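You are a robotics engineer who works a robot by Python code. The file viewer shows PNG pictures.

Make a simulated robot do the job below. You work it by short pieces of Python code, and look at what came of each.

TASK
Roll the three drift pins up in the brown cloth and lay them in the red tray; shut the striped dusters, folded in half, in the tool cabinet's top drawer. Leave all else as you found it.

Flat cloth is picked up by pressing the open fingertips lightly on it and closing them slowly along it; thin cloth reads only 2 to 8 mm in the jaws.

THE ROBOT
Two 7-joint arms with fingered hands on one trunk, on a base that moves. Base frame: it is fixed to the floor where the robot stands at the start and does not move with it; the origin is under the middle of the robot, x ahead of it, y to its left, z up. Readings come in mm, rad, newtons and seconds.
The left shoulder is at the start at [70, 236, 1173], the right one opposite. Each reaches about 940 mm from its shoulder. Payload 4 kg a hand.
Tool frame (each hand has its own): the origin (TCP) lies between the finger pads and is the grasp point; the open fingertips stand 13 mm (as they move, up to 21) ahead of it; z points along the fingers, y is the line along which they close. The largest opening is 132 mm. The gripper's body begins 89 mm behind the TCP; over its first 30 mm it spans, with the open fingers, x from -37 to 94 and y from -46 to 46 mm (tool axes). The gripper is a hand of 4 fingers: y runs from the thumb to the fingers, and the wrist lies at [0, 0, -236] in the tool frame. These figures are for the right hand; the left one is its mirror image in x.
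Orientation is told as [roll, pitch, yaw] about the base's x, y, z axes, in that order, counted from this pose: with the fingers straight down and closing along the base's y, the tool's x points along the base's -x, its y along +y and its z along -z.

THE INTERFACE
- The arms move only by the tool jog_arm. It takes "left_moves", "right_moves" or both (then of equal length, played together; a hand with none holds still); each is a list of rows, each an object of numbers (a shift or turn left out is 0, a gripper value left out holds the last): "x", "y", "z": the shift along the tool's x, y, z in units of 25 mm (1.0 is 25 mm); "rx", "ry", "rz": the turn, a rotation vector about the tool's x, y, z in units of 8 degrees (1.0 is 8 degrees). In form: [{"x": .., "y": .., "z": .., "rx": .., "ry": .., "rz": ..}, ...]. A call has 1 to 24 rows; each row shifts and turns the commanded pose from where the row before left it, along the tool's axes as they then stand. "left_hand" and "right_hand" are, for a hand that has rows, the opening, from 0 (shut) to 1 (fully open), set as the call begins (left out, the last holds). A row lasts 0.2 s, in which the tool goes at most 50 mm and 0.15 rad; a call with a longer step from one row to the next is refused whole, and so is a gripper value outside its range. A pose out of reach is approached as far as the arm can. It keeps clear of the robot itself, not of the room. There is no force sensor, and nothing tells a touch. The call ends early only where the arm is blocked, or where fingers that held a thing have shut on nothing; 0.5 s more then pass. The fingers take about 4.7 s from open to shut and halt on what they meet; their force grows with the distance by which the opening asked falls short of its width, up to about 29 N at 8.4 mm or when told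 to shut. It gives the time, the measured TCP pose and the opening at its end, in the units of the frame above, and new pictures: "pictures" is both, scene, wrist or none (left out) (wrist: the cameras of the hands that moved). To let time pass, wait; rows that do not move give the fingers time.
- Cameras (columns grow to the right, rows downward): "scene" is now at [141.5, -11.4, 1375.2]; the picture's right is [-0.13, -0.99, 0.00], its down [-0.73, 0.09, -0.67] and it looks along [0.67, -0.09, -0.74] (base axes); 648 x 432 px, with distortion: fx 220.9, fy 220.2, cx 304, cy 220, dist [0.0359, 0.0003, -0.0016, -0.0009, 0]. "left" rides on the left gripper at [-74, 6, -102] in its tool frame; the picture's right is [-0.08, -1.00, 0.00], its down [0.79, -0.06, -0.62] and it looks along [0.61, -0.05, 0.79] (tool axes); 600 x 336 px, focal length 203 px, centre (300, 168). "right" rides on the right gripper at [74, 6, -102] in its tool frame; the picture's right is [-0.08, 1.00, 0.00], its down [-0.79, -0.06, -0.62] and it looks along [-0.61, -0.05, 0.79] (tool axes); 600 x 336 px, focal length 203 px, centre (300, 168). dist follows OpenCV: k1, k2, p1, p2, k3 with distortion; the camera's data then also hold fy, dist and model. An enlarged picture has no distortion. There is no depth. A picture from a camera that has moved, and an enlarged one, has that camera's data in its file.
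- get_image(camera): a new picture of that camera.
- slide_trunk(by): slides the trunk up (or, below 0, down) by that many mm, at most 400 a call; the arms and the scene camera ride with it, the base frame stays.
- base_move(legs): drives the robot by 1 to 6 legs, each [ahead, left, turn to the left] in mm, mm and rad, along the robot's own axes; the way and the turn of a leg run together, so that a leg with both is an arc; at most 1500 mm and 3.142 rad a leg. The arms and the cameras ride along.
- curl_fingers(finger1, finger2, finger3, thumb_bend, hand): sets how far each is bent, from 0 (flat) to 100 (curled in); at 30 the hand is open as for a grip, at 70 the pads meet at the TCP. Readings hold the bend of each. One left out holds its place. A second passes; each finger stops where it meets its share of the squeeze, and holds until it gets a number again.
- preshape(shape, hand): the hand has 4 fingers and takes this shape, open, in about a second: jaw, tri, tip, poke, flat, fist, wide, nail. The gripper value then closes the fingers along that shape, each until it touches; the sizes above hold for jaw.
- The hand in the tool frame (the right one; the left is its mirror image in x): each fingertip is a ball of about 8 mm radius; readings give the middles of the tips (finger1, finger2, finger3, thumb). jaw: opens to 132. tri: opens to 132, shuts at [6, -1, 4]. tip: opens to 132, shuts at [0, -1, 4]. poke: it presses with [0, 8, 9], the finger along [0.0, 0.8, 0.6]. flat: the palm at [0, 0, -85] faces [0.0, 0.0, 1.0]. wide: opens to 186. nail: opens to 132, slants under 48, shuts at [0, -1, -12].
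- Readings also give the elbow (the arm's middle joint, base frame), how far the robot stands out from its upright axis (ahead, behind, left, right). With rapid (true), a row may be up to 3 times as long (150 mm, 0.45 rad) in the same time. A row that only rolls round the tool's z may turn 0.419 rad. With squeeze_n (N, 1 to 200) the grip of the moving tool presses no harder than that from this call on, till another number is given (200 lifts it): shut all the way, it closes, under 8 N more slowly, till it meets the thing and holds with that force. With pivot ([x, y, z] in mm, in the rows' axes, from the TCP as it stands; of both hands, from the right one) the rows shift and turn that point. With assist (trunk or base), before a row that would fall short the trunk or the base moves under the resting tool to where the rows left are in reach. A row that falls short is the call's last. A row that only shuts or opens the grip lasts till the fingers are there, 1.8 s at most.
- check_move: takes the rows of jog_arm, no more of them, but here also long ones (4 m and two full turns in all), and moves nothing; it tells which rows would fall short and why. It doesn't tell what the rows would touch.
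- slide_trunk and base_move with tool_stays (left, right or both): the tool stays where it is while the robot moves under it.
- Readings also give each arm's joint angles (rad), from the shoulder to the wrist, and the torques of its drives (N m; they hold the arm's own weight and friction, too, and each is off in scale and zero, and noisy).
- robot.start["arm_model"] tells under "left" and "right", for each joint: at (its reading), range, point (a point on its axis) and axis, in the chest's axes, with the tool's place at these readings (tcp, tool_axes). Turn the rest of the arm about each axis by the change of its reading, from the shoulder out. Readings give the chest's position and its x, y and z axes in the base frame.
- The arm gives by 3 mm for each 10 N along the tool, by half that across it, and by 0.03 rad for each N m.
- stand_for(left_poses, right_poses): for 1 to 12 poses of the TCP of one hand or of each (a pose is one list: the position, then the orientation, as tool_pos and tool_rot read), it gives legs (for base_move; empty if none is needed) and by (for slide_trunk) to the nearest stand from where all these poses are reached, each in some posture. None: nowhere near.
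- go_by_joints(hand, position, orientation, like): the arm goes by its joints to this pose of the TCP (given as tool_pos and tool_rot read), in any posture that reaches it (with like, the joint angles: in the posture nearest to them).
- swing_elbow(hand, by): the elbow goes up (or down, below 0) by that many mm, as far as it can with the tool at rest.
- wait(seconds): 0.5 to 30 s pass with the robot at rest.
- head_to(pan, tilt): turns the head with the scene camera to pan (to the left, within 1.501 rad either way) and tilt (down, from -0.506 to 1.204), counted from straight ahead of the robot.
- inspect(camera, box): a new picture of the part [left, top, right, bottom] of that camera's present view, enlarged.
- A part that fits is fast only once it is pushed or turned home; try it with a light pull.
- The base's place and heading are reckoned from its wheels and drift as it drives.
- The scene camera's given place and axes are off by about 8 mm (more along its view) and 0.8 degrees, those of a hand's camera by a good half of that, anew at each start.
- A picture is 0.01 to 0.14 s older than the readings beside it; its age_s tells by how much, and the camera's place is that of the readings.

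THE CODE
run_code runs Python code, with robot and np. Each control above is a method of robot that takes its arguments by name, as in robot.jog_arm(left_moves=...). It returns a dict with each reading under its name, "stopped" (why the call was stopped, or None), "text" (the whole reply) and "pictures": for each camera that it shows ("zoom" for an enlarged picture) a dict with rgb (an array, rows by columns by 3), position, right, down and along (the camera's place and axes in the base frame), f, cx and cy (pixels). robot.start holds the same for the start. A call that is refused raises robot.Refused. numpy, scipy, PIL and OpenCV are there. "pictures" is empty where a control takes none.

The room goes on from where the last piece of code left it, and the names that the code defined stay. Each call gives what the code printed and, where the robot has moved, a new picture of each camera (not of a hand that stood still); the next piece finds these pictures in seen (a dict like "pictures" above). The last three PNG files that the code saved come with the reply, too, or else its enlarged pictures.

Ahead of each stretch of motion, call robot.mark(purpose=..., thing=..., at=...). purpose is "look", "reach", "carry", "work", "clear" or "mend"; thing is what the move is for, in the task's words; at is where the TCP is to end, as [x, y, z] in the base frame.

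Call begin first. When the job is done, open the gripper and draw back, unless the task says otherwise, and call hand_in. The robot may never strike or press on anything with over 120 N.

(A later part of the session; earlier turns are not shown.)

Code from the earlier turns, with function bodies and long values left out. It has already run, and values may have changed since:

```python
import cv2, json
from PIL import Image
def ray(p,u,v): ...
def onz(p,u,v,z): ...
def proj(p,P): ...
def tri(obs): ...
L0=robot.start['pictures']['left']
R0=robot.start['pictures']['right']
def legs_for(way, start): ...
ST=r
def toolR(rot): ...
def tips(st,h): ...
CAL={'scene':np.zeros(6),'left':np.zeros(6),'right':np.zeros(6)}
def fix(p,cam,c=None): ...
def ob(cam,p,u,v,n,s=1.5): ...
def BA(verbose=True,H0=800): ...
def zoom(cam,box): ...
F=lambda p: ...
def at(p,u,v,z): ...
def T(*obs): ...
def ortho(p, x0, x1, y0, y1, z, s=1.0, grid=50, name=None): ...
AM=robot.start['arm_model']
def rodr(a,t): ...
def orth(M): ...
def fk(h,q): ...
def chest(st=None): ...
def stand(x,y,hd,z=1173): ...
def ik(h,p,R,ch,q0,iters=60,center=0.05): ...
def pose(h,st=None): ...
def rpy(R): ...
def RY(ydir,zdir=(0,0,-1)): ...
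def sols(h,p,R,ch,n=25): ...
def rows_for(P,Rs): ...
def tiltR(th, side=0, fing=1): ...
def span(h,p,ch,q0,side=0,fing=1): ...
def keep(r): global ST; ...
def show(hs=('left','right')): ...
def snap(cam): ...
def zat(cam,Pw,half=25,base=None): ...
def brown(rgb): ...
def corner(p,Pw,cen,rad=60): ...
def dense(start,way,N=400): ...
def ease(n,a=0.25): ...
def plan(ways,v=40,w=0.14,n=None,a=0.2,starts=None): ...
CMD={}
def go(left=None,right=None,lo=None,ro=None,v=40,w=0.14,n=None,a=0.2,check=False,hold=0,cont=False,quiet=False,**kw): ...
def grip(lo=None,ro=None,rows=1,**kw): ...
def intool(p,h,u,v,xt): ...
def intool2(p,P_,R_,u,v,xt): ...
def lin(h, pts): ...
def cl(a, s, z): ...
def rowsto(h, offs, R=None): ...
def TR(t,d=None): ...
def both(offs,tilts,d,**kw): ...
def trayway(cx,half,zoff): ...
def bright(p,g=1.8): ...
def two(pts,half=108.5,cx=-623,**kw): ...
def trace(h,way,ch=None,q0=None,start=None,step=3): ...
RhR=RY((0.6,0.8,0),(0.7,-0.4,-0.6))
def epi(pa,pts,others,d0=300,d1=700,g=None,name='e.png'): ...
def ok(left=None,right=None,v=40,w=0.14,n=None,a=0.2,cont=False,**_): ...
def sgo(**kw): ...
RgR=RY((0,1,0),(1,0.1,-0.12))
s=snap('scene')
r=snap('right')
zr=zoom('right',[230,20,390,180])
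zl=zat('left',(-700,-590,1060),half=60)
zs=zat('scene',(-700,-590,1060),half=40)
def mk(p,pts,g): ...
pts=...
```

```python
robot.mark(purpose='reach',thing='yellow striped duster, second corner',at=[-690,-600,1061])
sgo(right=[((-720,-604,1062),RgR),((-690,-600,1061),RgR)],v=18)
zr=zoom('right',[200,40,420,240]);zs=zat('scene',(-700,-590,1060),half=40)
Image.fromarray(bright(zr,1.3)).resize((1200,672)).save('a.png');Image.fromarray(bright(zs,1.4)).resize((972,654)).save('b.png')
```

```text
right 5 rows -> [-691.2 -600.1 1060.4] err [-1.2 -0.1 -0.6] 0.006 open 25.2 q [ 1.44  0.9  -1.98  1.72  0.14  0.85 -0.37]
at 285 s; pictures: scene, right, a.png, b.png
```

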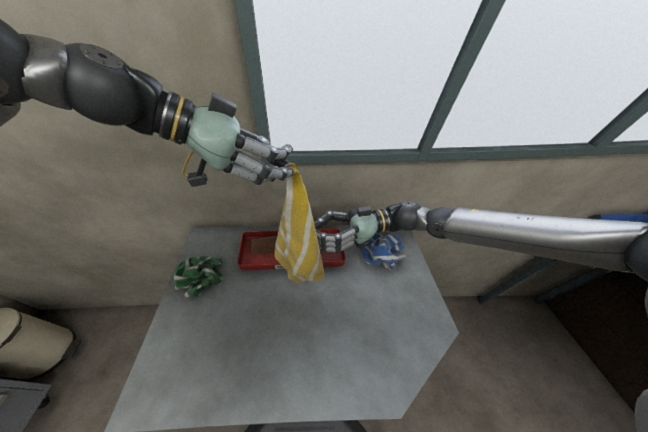

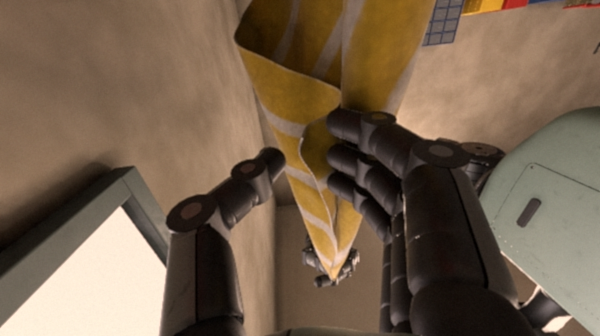

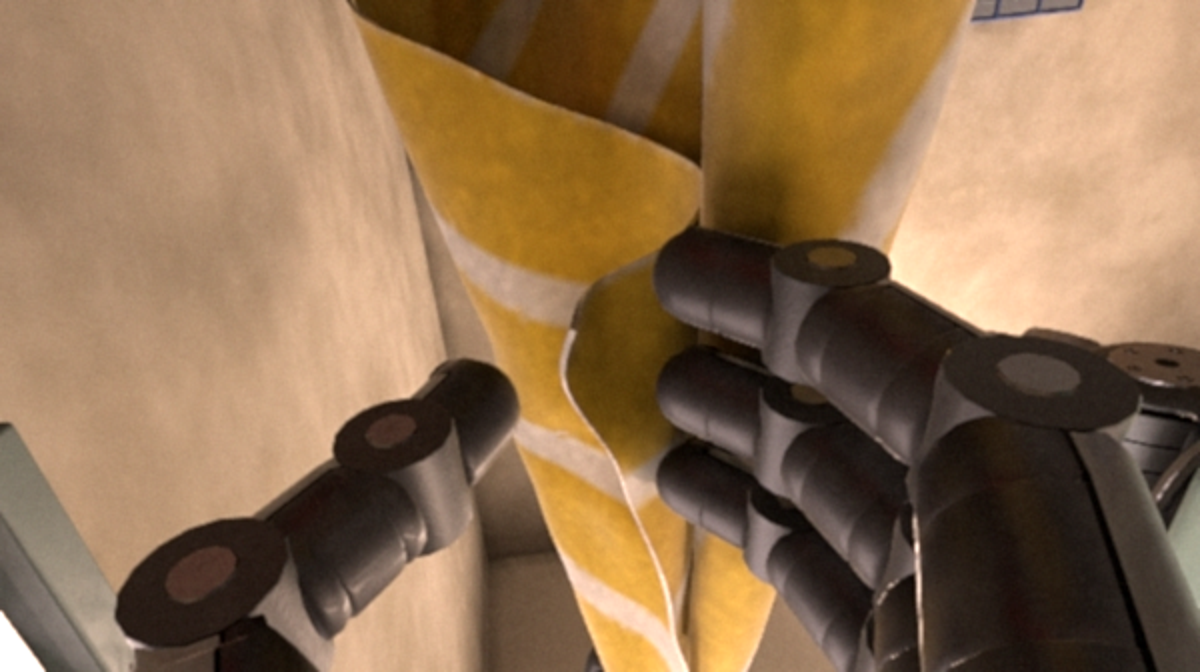

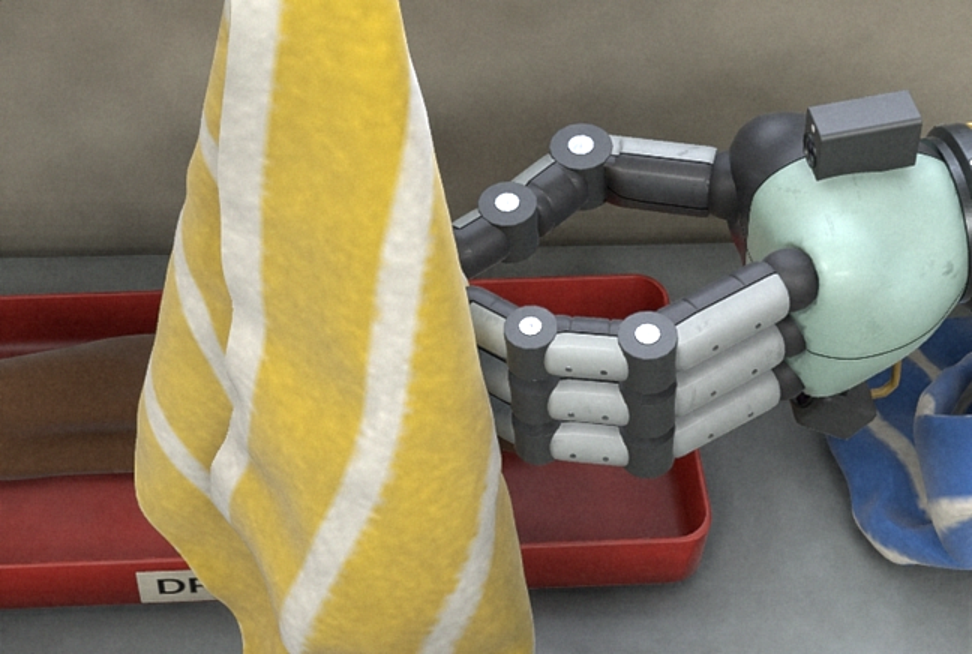

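```python
def intool(p,u,v,h,xs):
    o,d=ray(F(p),u,v);P,R=pose(h);o=R.T@(o-P);d=R.T@d
    return [(o+d*(x-o[0])/d[0]).round(1) for x in xs]
print(intool(zr,572/2,333/2,'right',[10,14,18]))
print(intool(zr,565/2,380/2,'right',[0,4,8]))
print(intool(zr,697/2,200/2,'right',[20,26,32]))
for t in tips(ST,'right'): print((proj(F(zr),t)*2).round(0))
print(ST['right_fingertips'])
```

```text
[array([10. , -3.3, 14.4]), array([14. , -3. ,  7.5]), array([18. , -2.8,  0.5])]
[array([ 0. , -5.6, 13.1]), array([ 4. , -5.2,  7.1]), array([ 8. , -4.9,  1.1])]
[array([20. , 26.5, 53.1]), array([26. , 23.8, 36.7]), array([32. , 21.2, 20.3])]
[703. 282.]
[704. 395.]
[699. 482.]
[479. 415.]
[[23.3, 20.2, 5.2], [-0.3, 21.2, 4.9], [-23.0, 20.9, 5.0], [-0.2, -22.2, 3.5]]
at 285 s; pictures: none, as the robot has not moved
```

```python
sgo(right=[((-692,-591,1061),RgR),((-684,-587,1061),RgR)],v=8,cont=True)
zr=zoom('right',[200,40,420,240]);zs=zat('scene',(-700,-590,1060),half=40)
Image.fromarray(bright(zr,1.3)).resize((1200,672)).save('a.png');Image.fromarray(bright(zs,1.4)).resize((972,654)).save('b.png')
```

```text
right 3 rows -> [-684.7 -587.5 1060.8] err [-0.7 -0.5 -0.2] 0.006 open 25.2 q [ 1.44  0.92 -1.99  1.77  0.13  0.82 -0.39]
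at 287 s; pictures: scene, right, a.png, b.png
```

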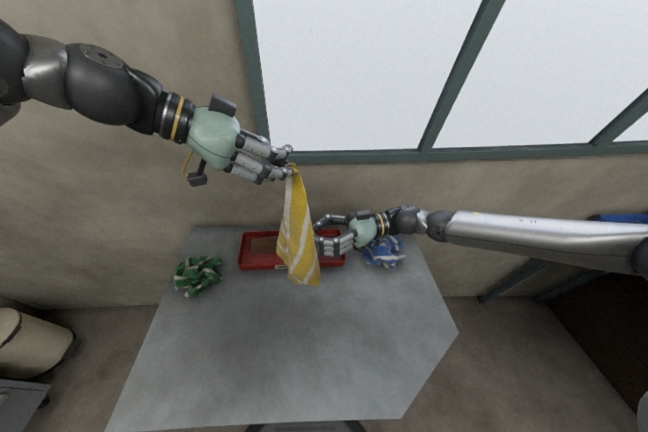

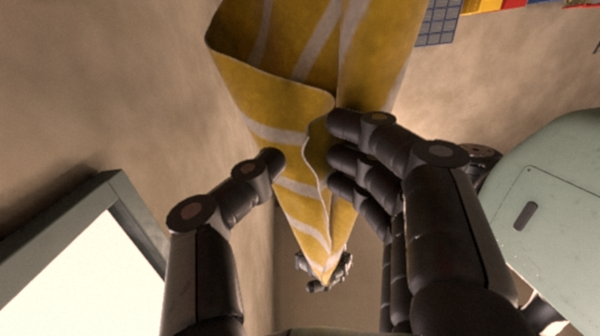

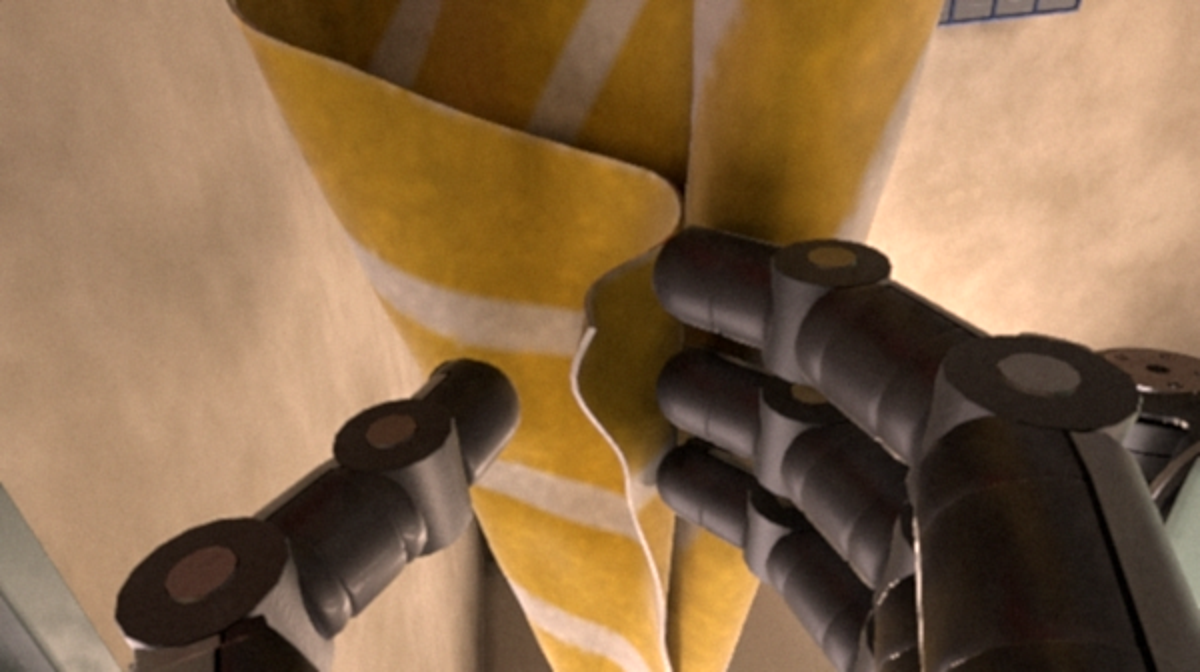

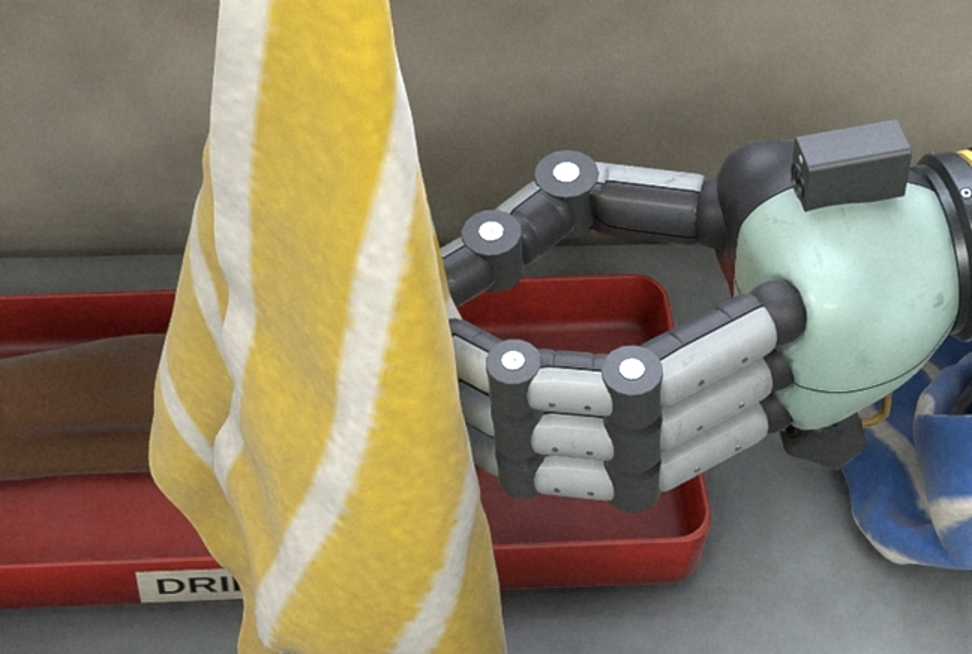

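```python
pL,RL_=CMD['left'];c=np.array([-686,-589,0.])
def about(p,R,c,deg):
    Q=rodr([0,0,1],np.radians(deg));d=p-c;return c+Q@d,Q@R
way=[about(pL,RL_,c,d) for d in (-12,-24,-36)]
print([w_[0].round(0) for w_ in way]);trace('left',way);print(ok(left=way,cont=True))
print(np.array(AM['left']['range']).round(2))
print('wrist',way[-1][0]-236*way[-1][1][:,2])
```

```text
[array([-622., -594., 1290.]), array([-624., -607., 1290.]), array([-629., -619., 1290.])]
left worst 0.0 margin 0.38 q [ 1.97  0.65 -1.65  1.47 -0.98  1.13 -0.67] elbow [-231. -456. 1412.]
True
[[-1.15  2.97]
 [-0.4   2.57]
 [-2.57  2.57]
 [ 0.03  2.51]
 [-1.47  1.47]
 [-2.01  2.01]
 [-3.    3.  ]]
wrist [-451.333 -704.557 1419.969]
at 288 s; pictures: scene
```

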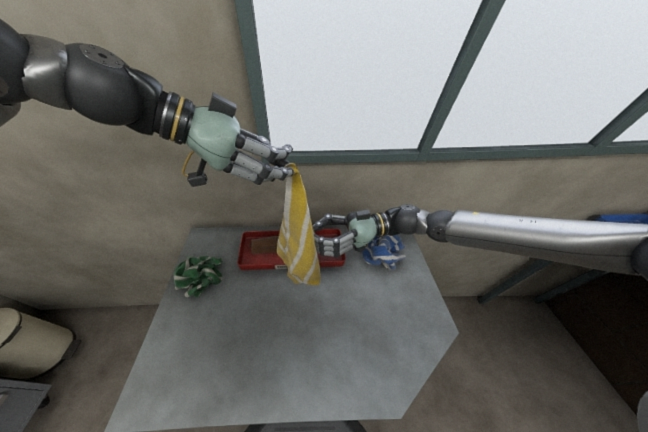

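```python
robot.mark(purpose='work',thing='yellow striped duster, turn its corner into the right hand',at=[-629,-619,1290])
go(left=way,cont=True,v=12,w=0.08,hold=2)
def look(P=(-700,-590,1060),cam='right',box=(200,40,420,240)):
    global zr,zs
    zr=zoom(cam,box);zs=zat('scene',P,half=40)
    Image.fromarray(bright(zr,1.3 if cam=='right' else 1.6)).resize((1200,672)).save('a.png');Image.fromarray(bright(zs,1.4)).resize((972,654)).save('b.png')
look()
```

```text
left 11 rows -> [-628.6 -618.9 1290.5] err [0.3 0.4 0.5] 0.007 open 0.0 q [ 1.86  0.64 -1.44  1.45 -1.22  1.04 -0.79]
at 291 s; pictures: scene, left, a.png, b.png
```

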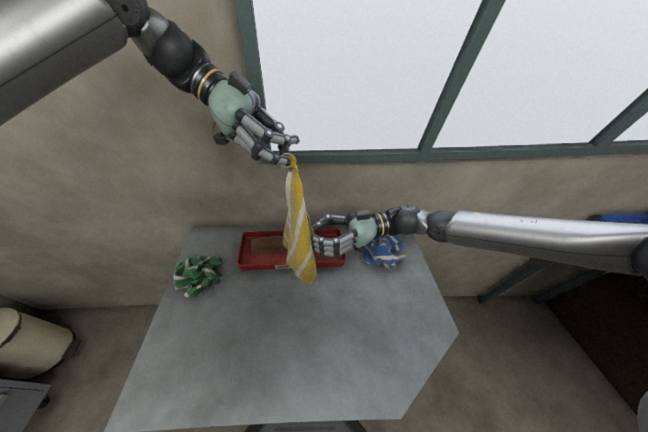

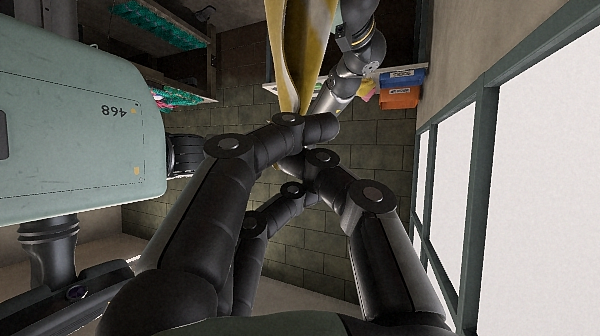

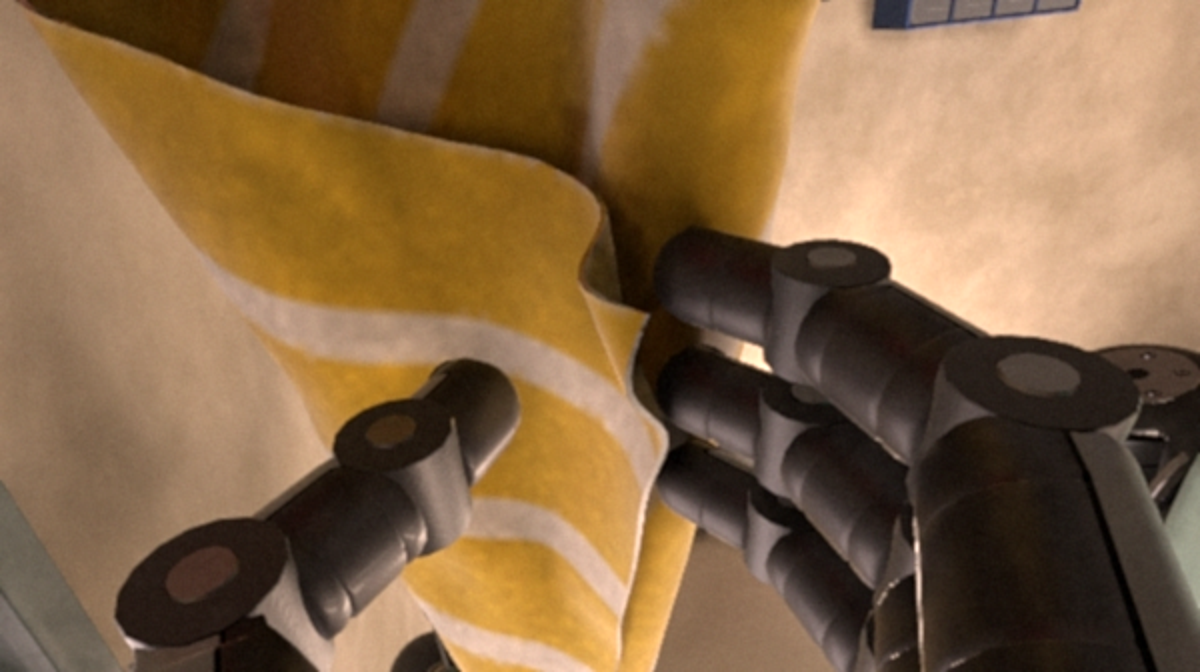

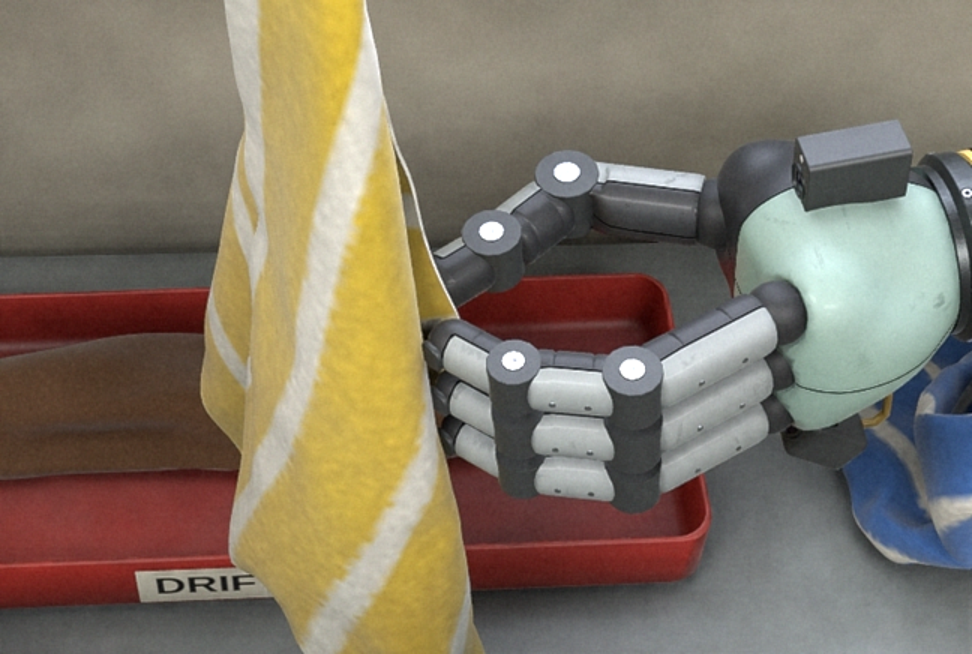

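```python
print(intool(zr,648/2,313/2,'right',[14,18,22,26]))
print(intool(zr,668/2,445/2,'right',[-12,-6,0,6]))
print(intool(zr,583/2,280/2,'right',[14,18,22]))
print(intool(zs,456/1.5,315/1.5,'right',[-30,-20,-10,0]))
print(intool(zs,437/1.5,340/1.5,'right',[-23]))
P=T((zs,456/1.5,315/1.5),(zr,668/2,445/2));print(P,pose('right')[1].T@(P[0]-pose('right')[0]))
z2=zoom('scene',[305,215,341,250]);Image.fromarray(bright(z2,1.6)).save('a.png')
z3=zoom('right',[280,90,370,160]);Image.fromarray(bright(z3,2.0)).save('b.png')
```

```text
[array([14. , 11.3, 12.2]), array([18. , 10.6,  4.9]), array([22. ,  9.9, -2.4]), array([26. ,  9.3, -9.8])]
[array([-12. ,  14.2,   4.4]), array([-6. , 13.3, -2.8]), array([  0. ,  12.4, -10. ]), array([  6. ,  11.5, -17.2])]
[array([14. , -0.6, 28.3]), array([18. , -0.5, 20. ]), array([22. , -0.4, 11.7])]
[array([-30. ,  15.6,  -2.8]), array([-20. ,   7.9,  -3.4]), array([-10. ,   0.2,  -3.9]), array([ 0. , -7.5, -4.5])]
[array([-23. ,  18.2,   4. ])]
(array([-686.032, -578.122, 1073.144]), array([6.1, 6.1])) [-12.792   9.431  -1.209]
at 291 s; pictures: a.png, b.png
```

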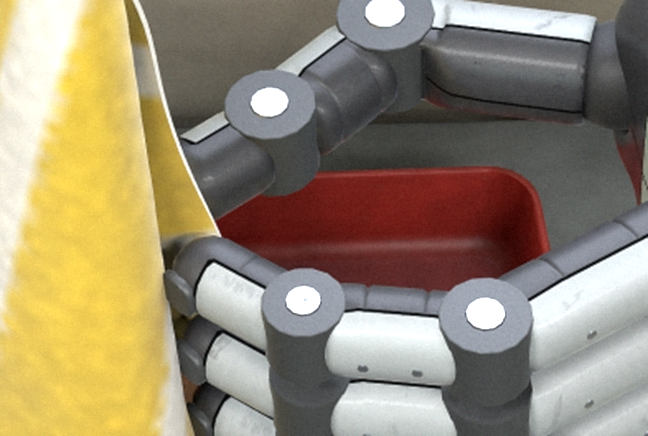

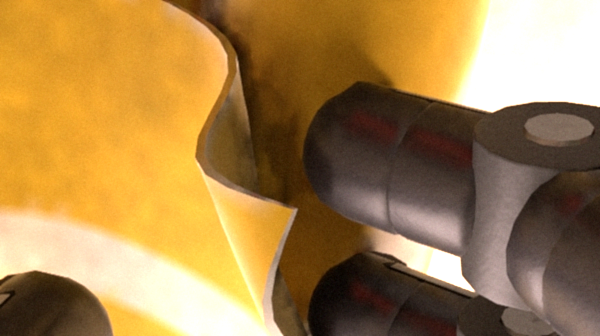

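```python
robot.mark(purpose='reach',thing='yellow striped duster, second corner',at=[-672,-582,1058])
sgo(right=[((-671,-582,1058),RgR)],v=8,cont=True)
look()
```

```text
right 2 rows -> [-671.9 -582.7 1057.6] err [-0.9 -0.7 -0.4] 0.006 open 25.2 q [ 1.43  0.9  -1.98  1.79  0.13  0.78 -0.4 ]
at 293 s; pictures: scene, right, a.png, b.png
```

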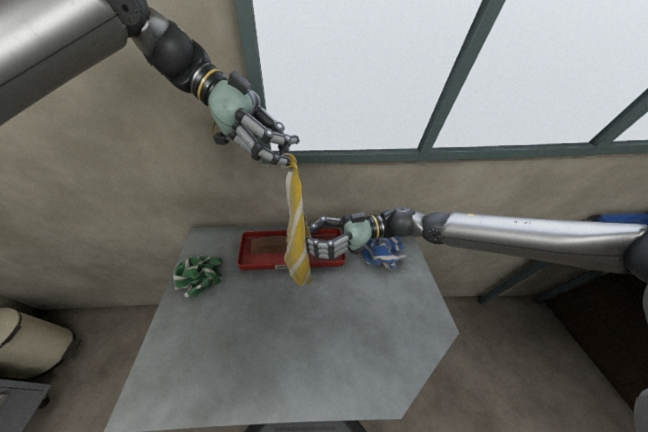

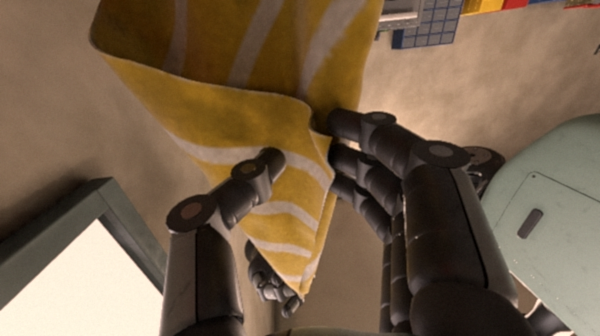

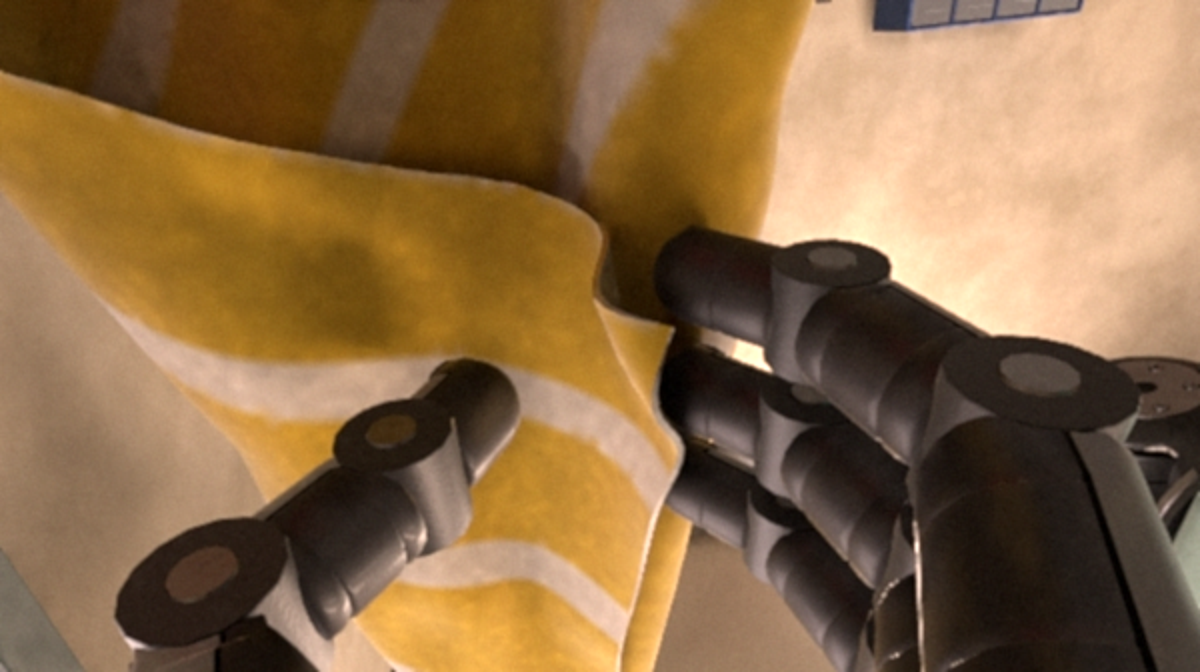

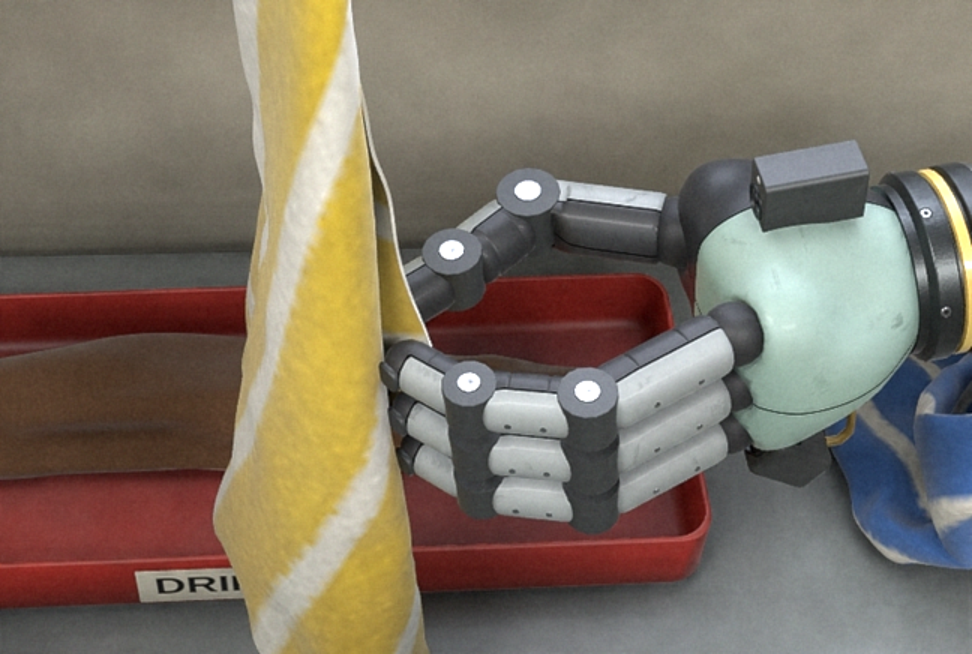

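```python
robot.mark(purpose='reach',thing='yellow striped duster, second corner',at=[-671,-582,1058])
r=keep(robot.curl_fingers(finger1=70,finger2=73,finger3=70,thumb_bend=72,hand='right'))
print(ST['right_bend'],ST['right_fingertips'],ST['right_opening'])
ft=np.array(ST['right_fingertips']);print(np.linalg.norm(ft[1]-ft[3]))
look()
```

```text
[70.0, 71.0, 70.0, 69.0] [[23.1, 7.8, 4.3], [0.2, 6.5, 3.5], [-23.4, 9.4, 4.9], [-0.1, -9.4, 3.7]] 14.3
15.904087524910066
at 295 s; pictures: scene, right, a.png, b.png
```

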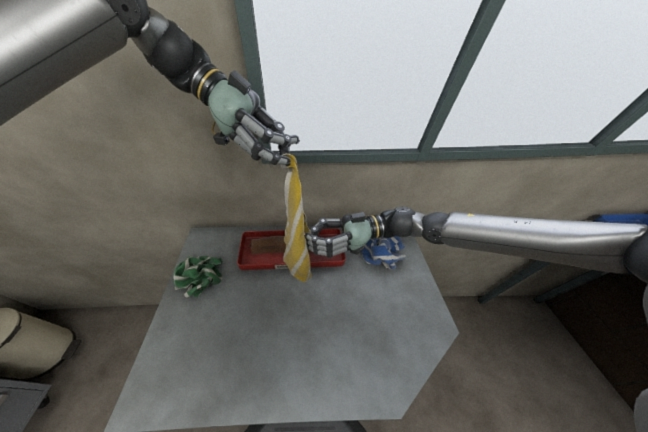

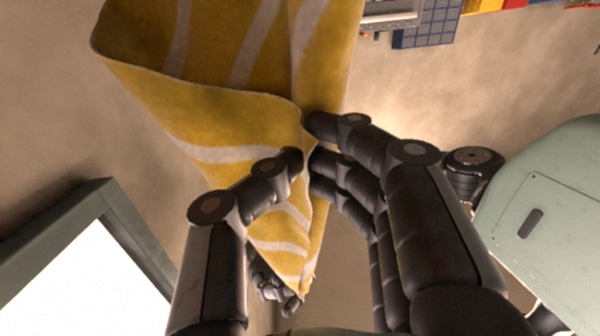

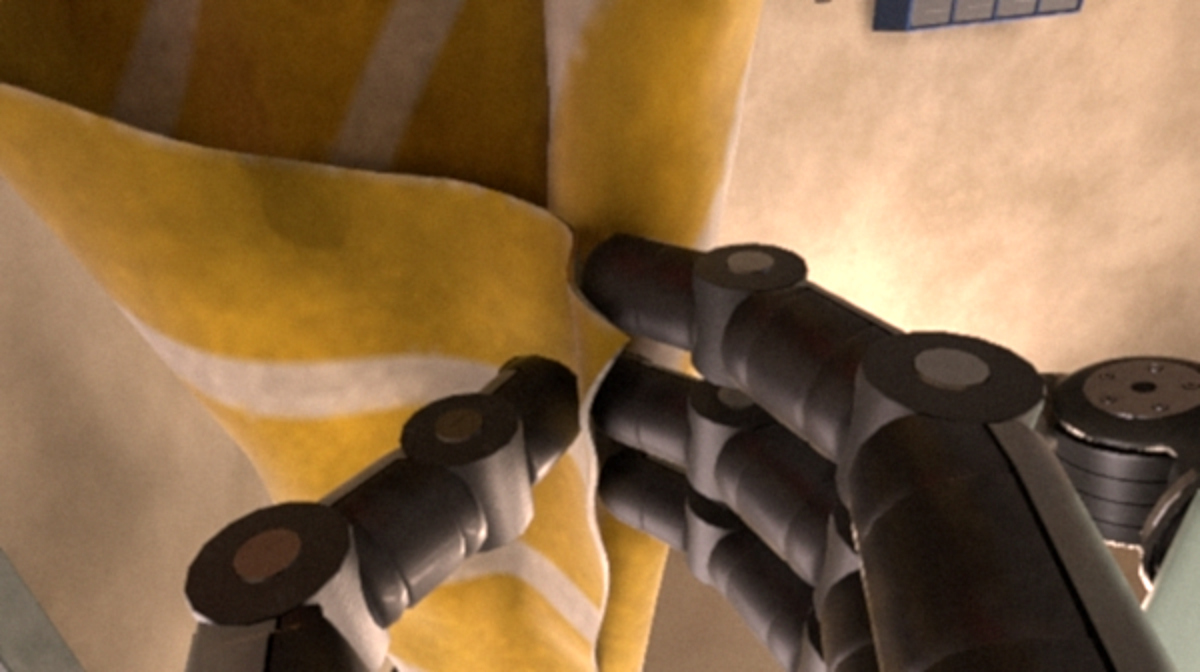

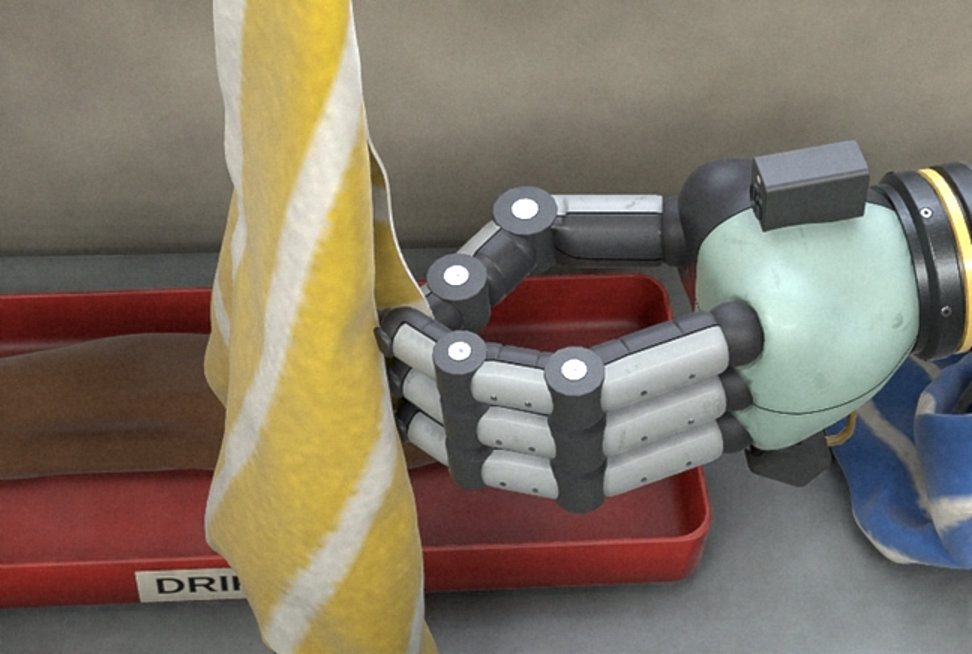

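```python
print(RhR.round(2))
Rup=RY((0,1,0),(0.45,-0.1,-0.88))
wr=[((-745,-555,1120),RY((0,1,0),(0.9,0,-0.45))),((-780,-520,1230),Rup)]
RL3=RY((0,1,0),(-0.85,-0.1,-0.5))
wl=[((-560,-530,1235),RL3)]
trace('right',wr);trace('left',wl)
pl=plan({'left':wl,'right':wr},v=28,w=0.11,starts=CMD)
print(np.linalg.norm(pl['left'][0]-pl['right'][0],axis=1).round(0));print(ok(left=wl,right=wr,cont=True))
```

```text
[[-0.48  0.53  0.7 ]
 [ 0.36  0.84 -0.4 ]
 [-0.8   0.06 -0.6 ]]
right worst 0.0 margin 0.25 q [ 2.23  0.98 -1.64  2.2  -1.19  0.61 -0.11] elbow [-1157.  -325.  1430.]
left worst 0.0 margin 0.2 q [ 1.56  1.32 -1.2   2.31 -0.75  0.51 -0.07] elbow [ -83. -304. 1309.]
[239. 232. 222. 215. 210. 205. 203. 204. 207. 212. 217. 220.]
True
at 297 s; pictures: scene
```

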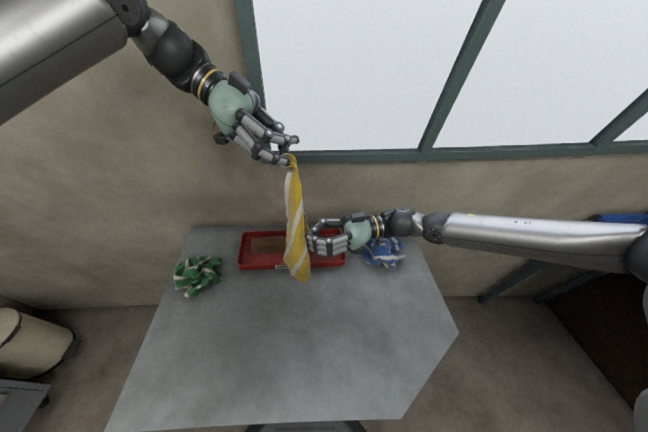

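```python
wr=[((-755,-555,1120),RY((0,1,0),(0.9,0,-0.45))),((-795,-525,1230),Rup)]
robot.mark(purpose='work',thing='yellow striped duster, spread it',at=[-795,-525,1230])
sgo(left=wl,right=wr,v=26,w=0.11,cont=True,hold=2)
zs=zoom('scene',[200,130,440,380]);Image.fromarray(bright(zs,1.4)).resize((1296,872)).save('a.png')
zr=zoom('right',[200,40,420,240]);Image.fromarray(bright(zr,1.3)).resize((1200,672)).save('b.png')
print(ST['right_bend'],ST['right_fingertips'],ST['left_fingertips'])
```

```text
left 14 rows -> [-560.  -530.1 1235.1] err [ 0.  -0.1  0.1] 0.003 open 0.0 q [ 1.44  1.31 -1.05  2.32 -0.79  0.51 -0.08]
right 14 rows -> [-796.8 -525.3 1229. ] err [-1.8 -0.3 -1. ] 0.006 open 14.3 q [ 2.45  1.   -1.92  2.2  -1.06  0.66 -0.14]
[70.0, 71.0, 70.0, 69.0] [[23.1, 7.8, 4.3], [0.2, 6.5, 3.5], [-23.5, 7.5, 4.6], [-0.1, -9.4, 3.7]] [[-22.8, -10.4, -2.2], [-0.1, 19.2, 9.3], [23.0, -13.9, -2.5], [0.1, 7.7, -0.2]]
at 301 s; pictures: scene, right, left, a.png, b.png
```

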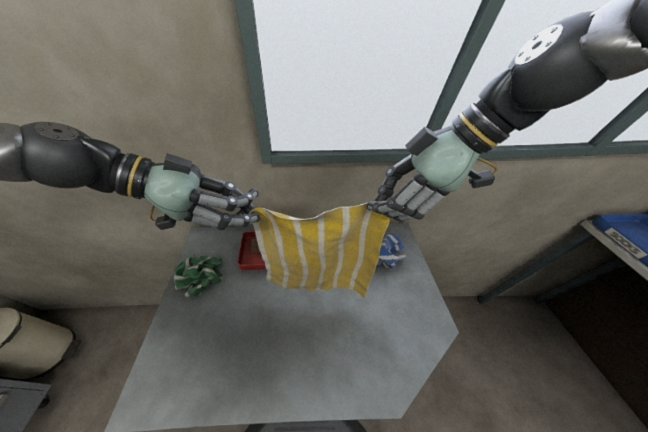

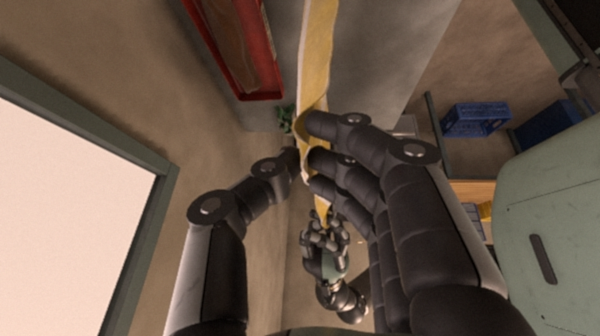

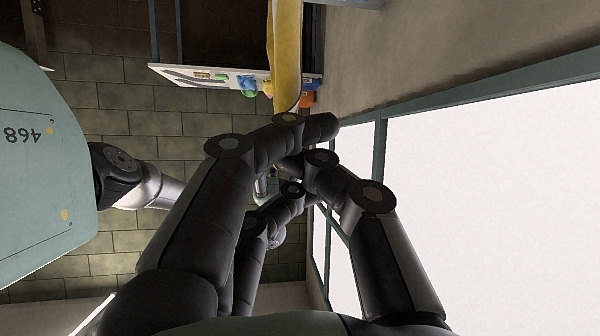

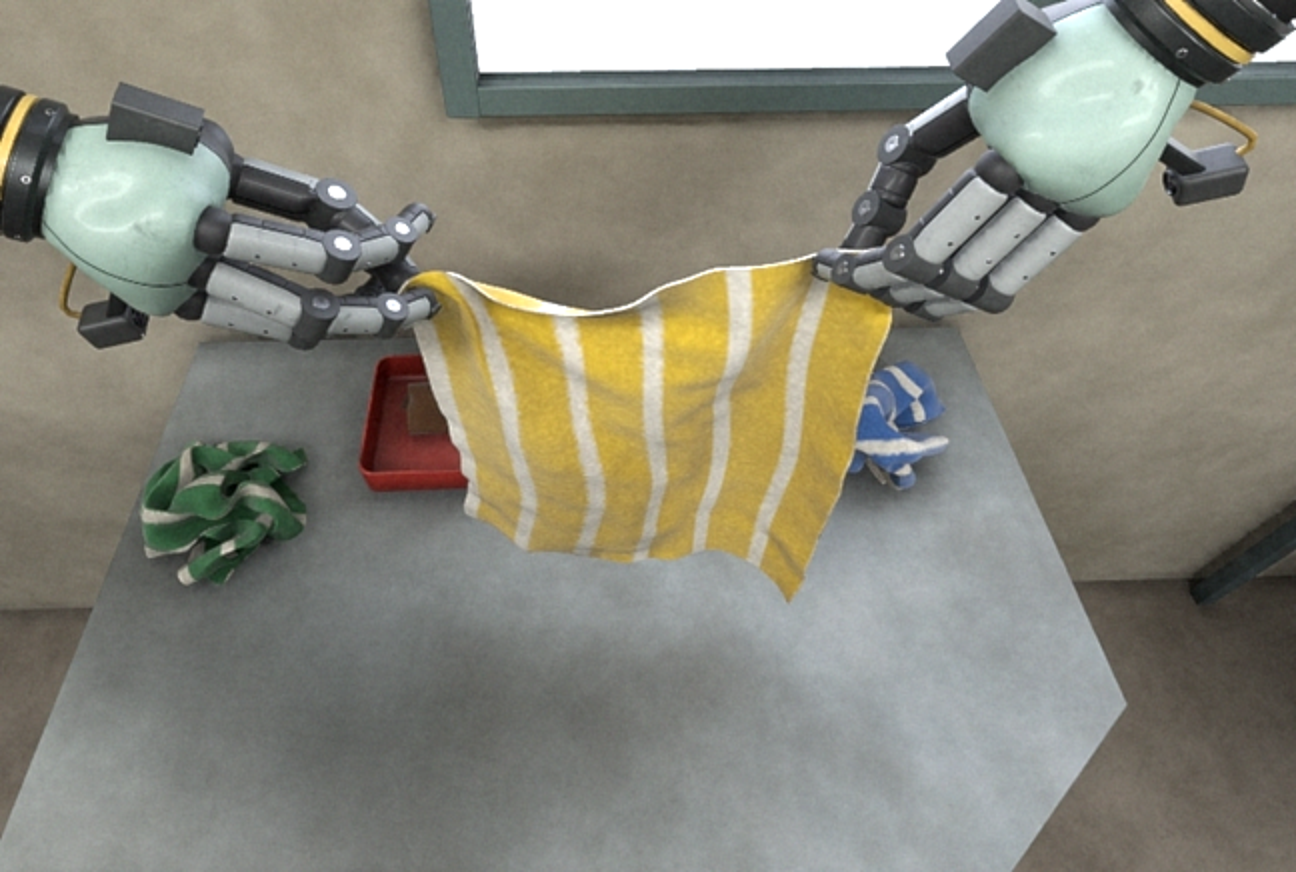

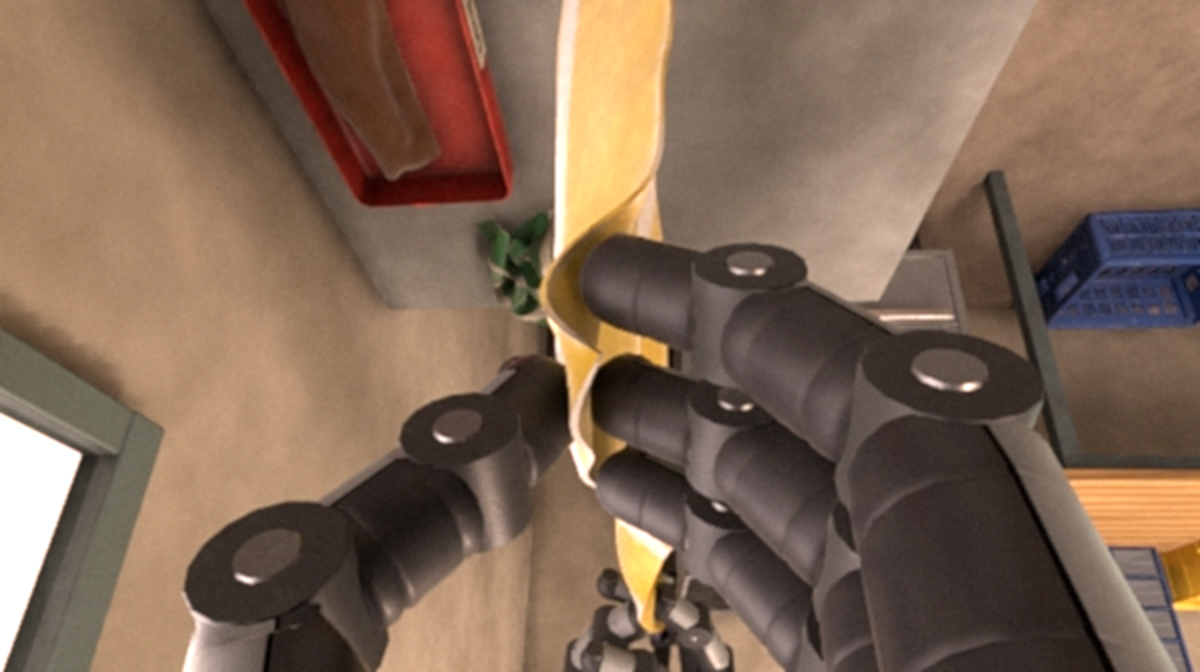

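```python
s0=robot.start['pictures']['scene'];s0['cam']='scene'
Image.fromarray(bright(s0,1.3)).resize((1944,1296),Image.BICUBIC).save('a.png')
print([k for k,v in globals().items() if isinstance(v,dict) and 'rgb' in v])
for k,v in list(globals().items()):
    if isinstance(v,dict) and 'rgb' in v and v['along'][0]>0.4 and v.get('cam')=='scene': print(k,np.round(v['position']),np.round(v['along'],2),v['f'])
```

```text
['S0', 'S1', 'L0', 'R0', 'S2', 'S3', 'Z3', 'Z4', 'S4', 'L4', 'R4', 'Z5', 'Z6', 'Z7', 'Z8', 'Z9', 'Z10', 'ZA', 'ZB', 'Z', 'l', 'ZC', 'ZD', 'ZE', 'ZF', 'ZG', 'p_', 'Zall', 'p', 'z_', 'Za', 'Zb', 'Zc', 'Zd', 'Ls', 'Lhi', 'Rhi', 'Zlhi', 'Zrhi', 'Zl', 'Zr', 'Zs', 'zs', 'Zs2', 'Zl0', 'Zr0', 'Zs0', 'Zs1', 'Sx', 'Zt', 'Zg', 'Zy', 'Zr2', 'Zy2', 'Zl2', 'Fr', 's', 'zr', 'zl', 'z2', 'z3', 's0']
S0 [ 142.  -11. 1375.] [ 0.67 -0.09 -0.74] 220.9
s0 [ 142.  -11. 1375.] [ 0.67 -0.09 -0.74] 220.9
at 301 s; pictures: a.png
```

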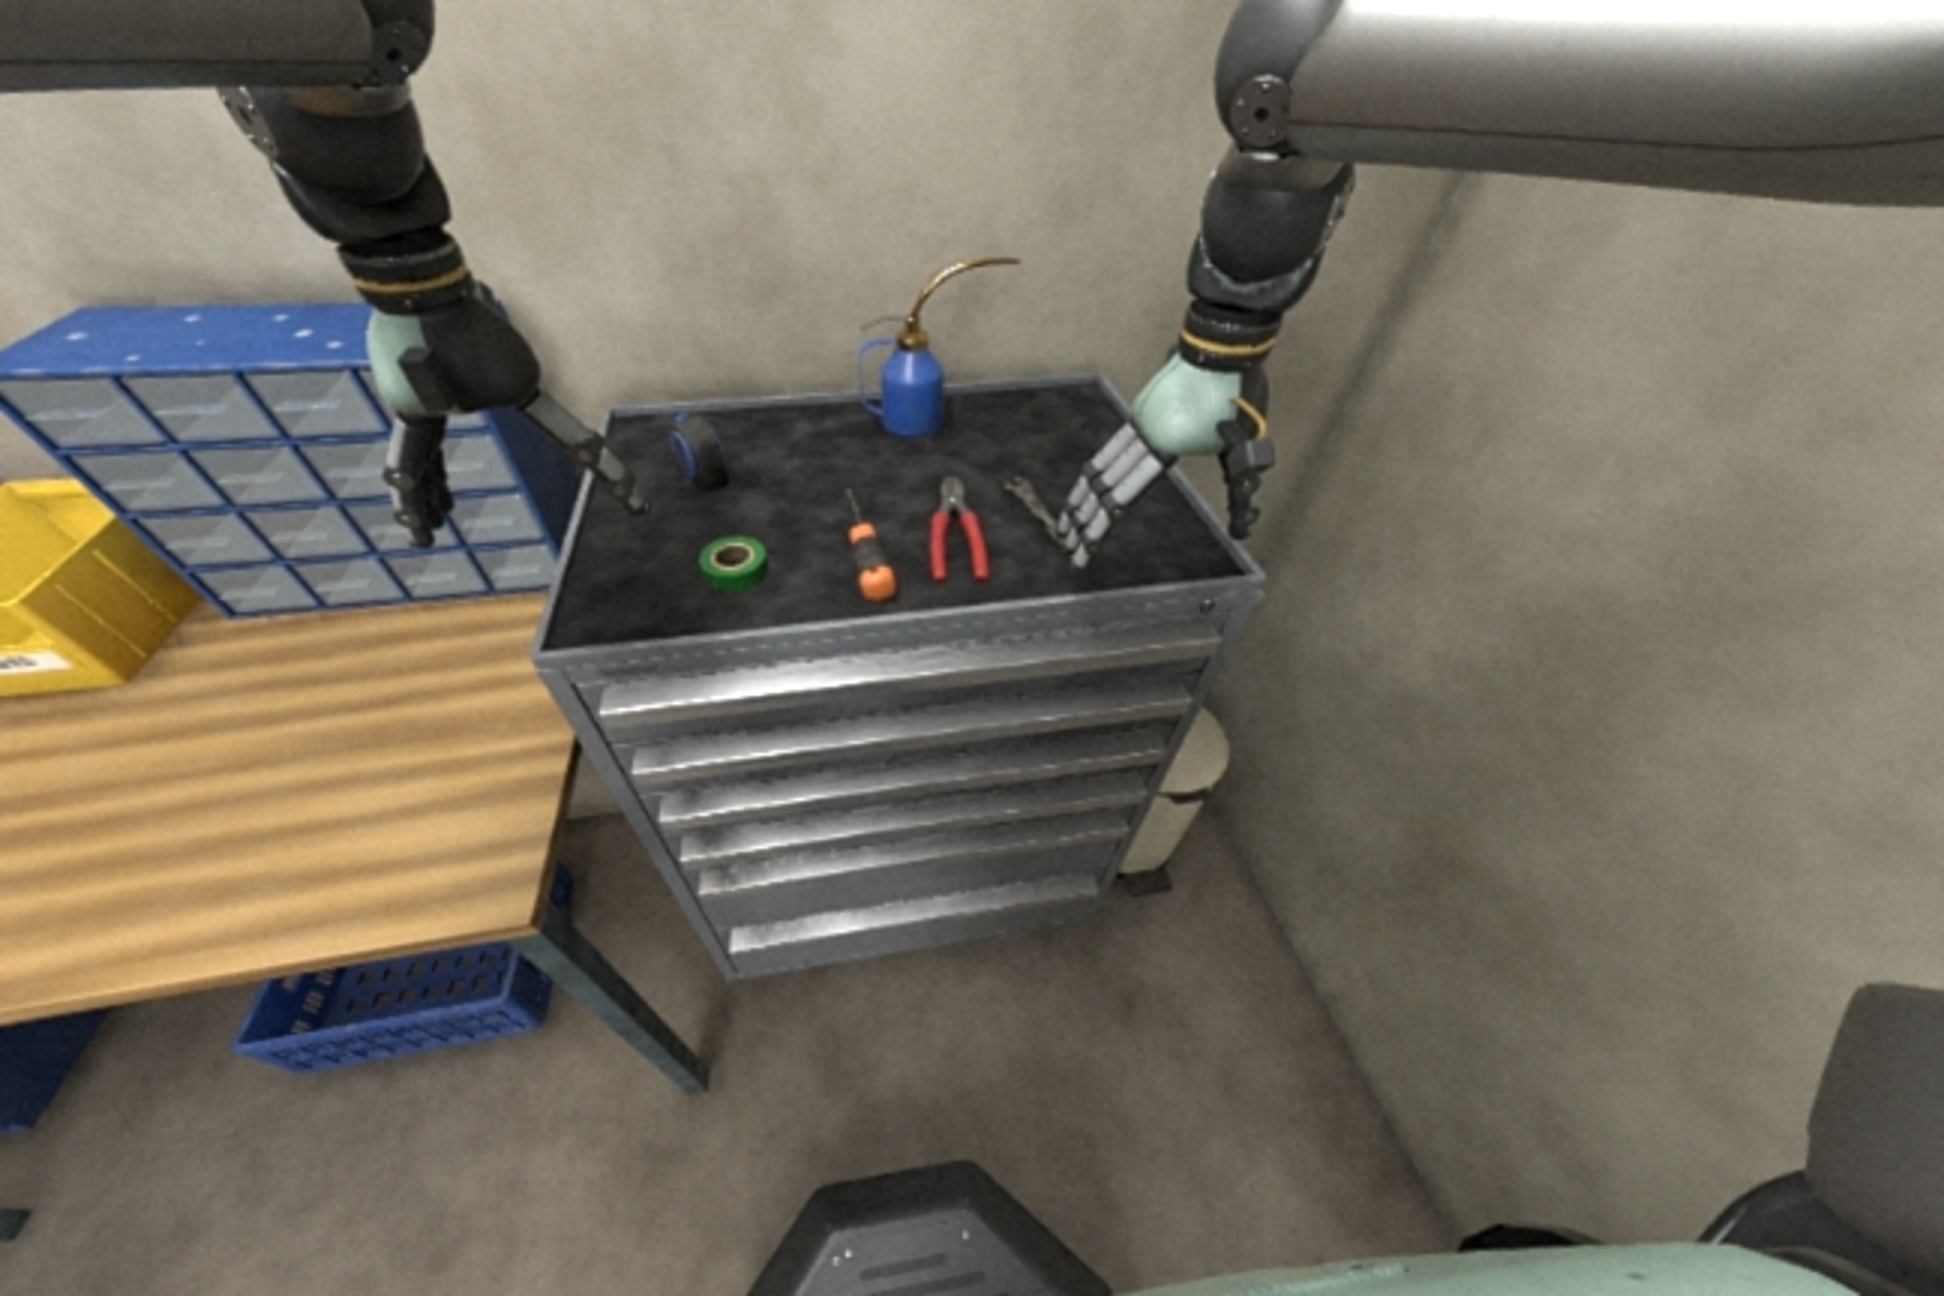

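```python
r=snap('right');print(proj(F(r),(590,-88,880)),proj(F(r),(590,-400,880)),proj(F(r),(590,230,880)))
Image.fromarray(bright(r,1.3)).resize((1200,672)).save('a.png')
for k in ('S1','S2','S3','L0','R0','S4'):
    v=globals()[k];print(k,np.round(v['position']),np.round(v['along'],2),v['f'],proj(v,(575,230,880)).round(0),proj(v,(575,-400,880)).round(0))
im=s0['rgb'][205:335,170:290];Image.fromarray(bright({'rgb':im},1.5)).resize((960,1040),Image.BICUBIC).save('b.png')
Image.fromarray(np.vstack([bright(L0,1.6),bright(R0,1.3)])).resize((1200,1344),Image.BICUBIC).save('c.png')
```

```text
[386.324 202.22 ] [342.354 201.63 ] [433.725 202.856]
S1 [ 114.   72. 1387.] [ 0.47  0.6  -0.65] 220.9 [396. 262.] [1045.  711.]
S2 [  62.   90. 1382.] [ 0.05  0.73 -0.68] 220.9 [551. 340.] [1.213e+08 1.484e+08]
S3 [  63.  -97. 1396.] [ 0.06 -0.82 -0.56] 220.9 [-64599.  71021.] [107. 313.]
L0 [ 704.  228. 1189.] [-0.62 -0.05 -0.79] 202.7 [291. 112.] [649. 137.]
R0 [ 508. -279. 1142.] [ 0.61 -0.04 -0.79] 202.7 [760.  42.] [207.  88.]
S4 [-615.  -15. 1373.] [-0.02 -0.66 -0.75] 220.9 [-4823.  2543.] [-211.  247.]
at 303 s; pictures: a.png, b.png, c.png
```

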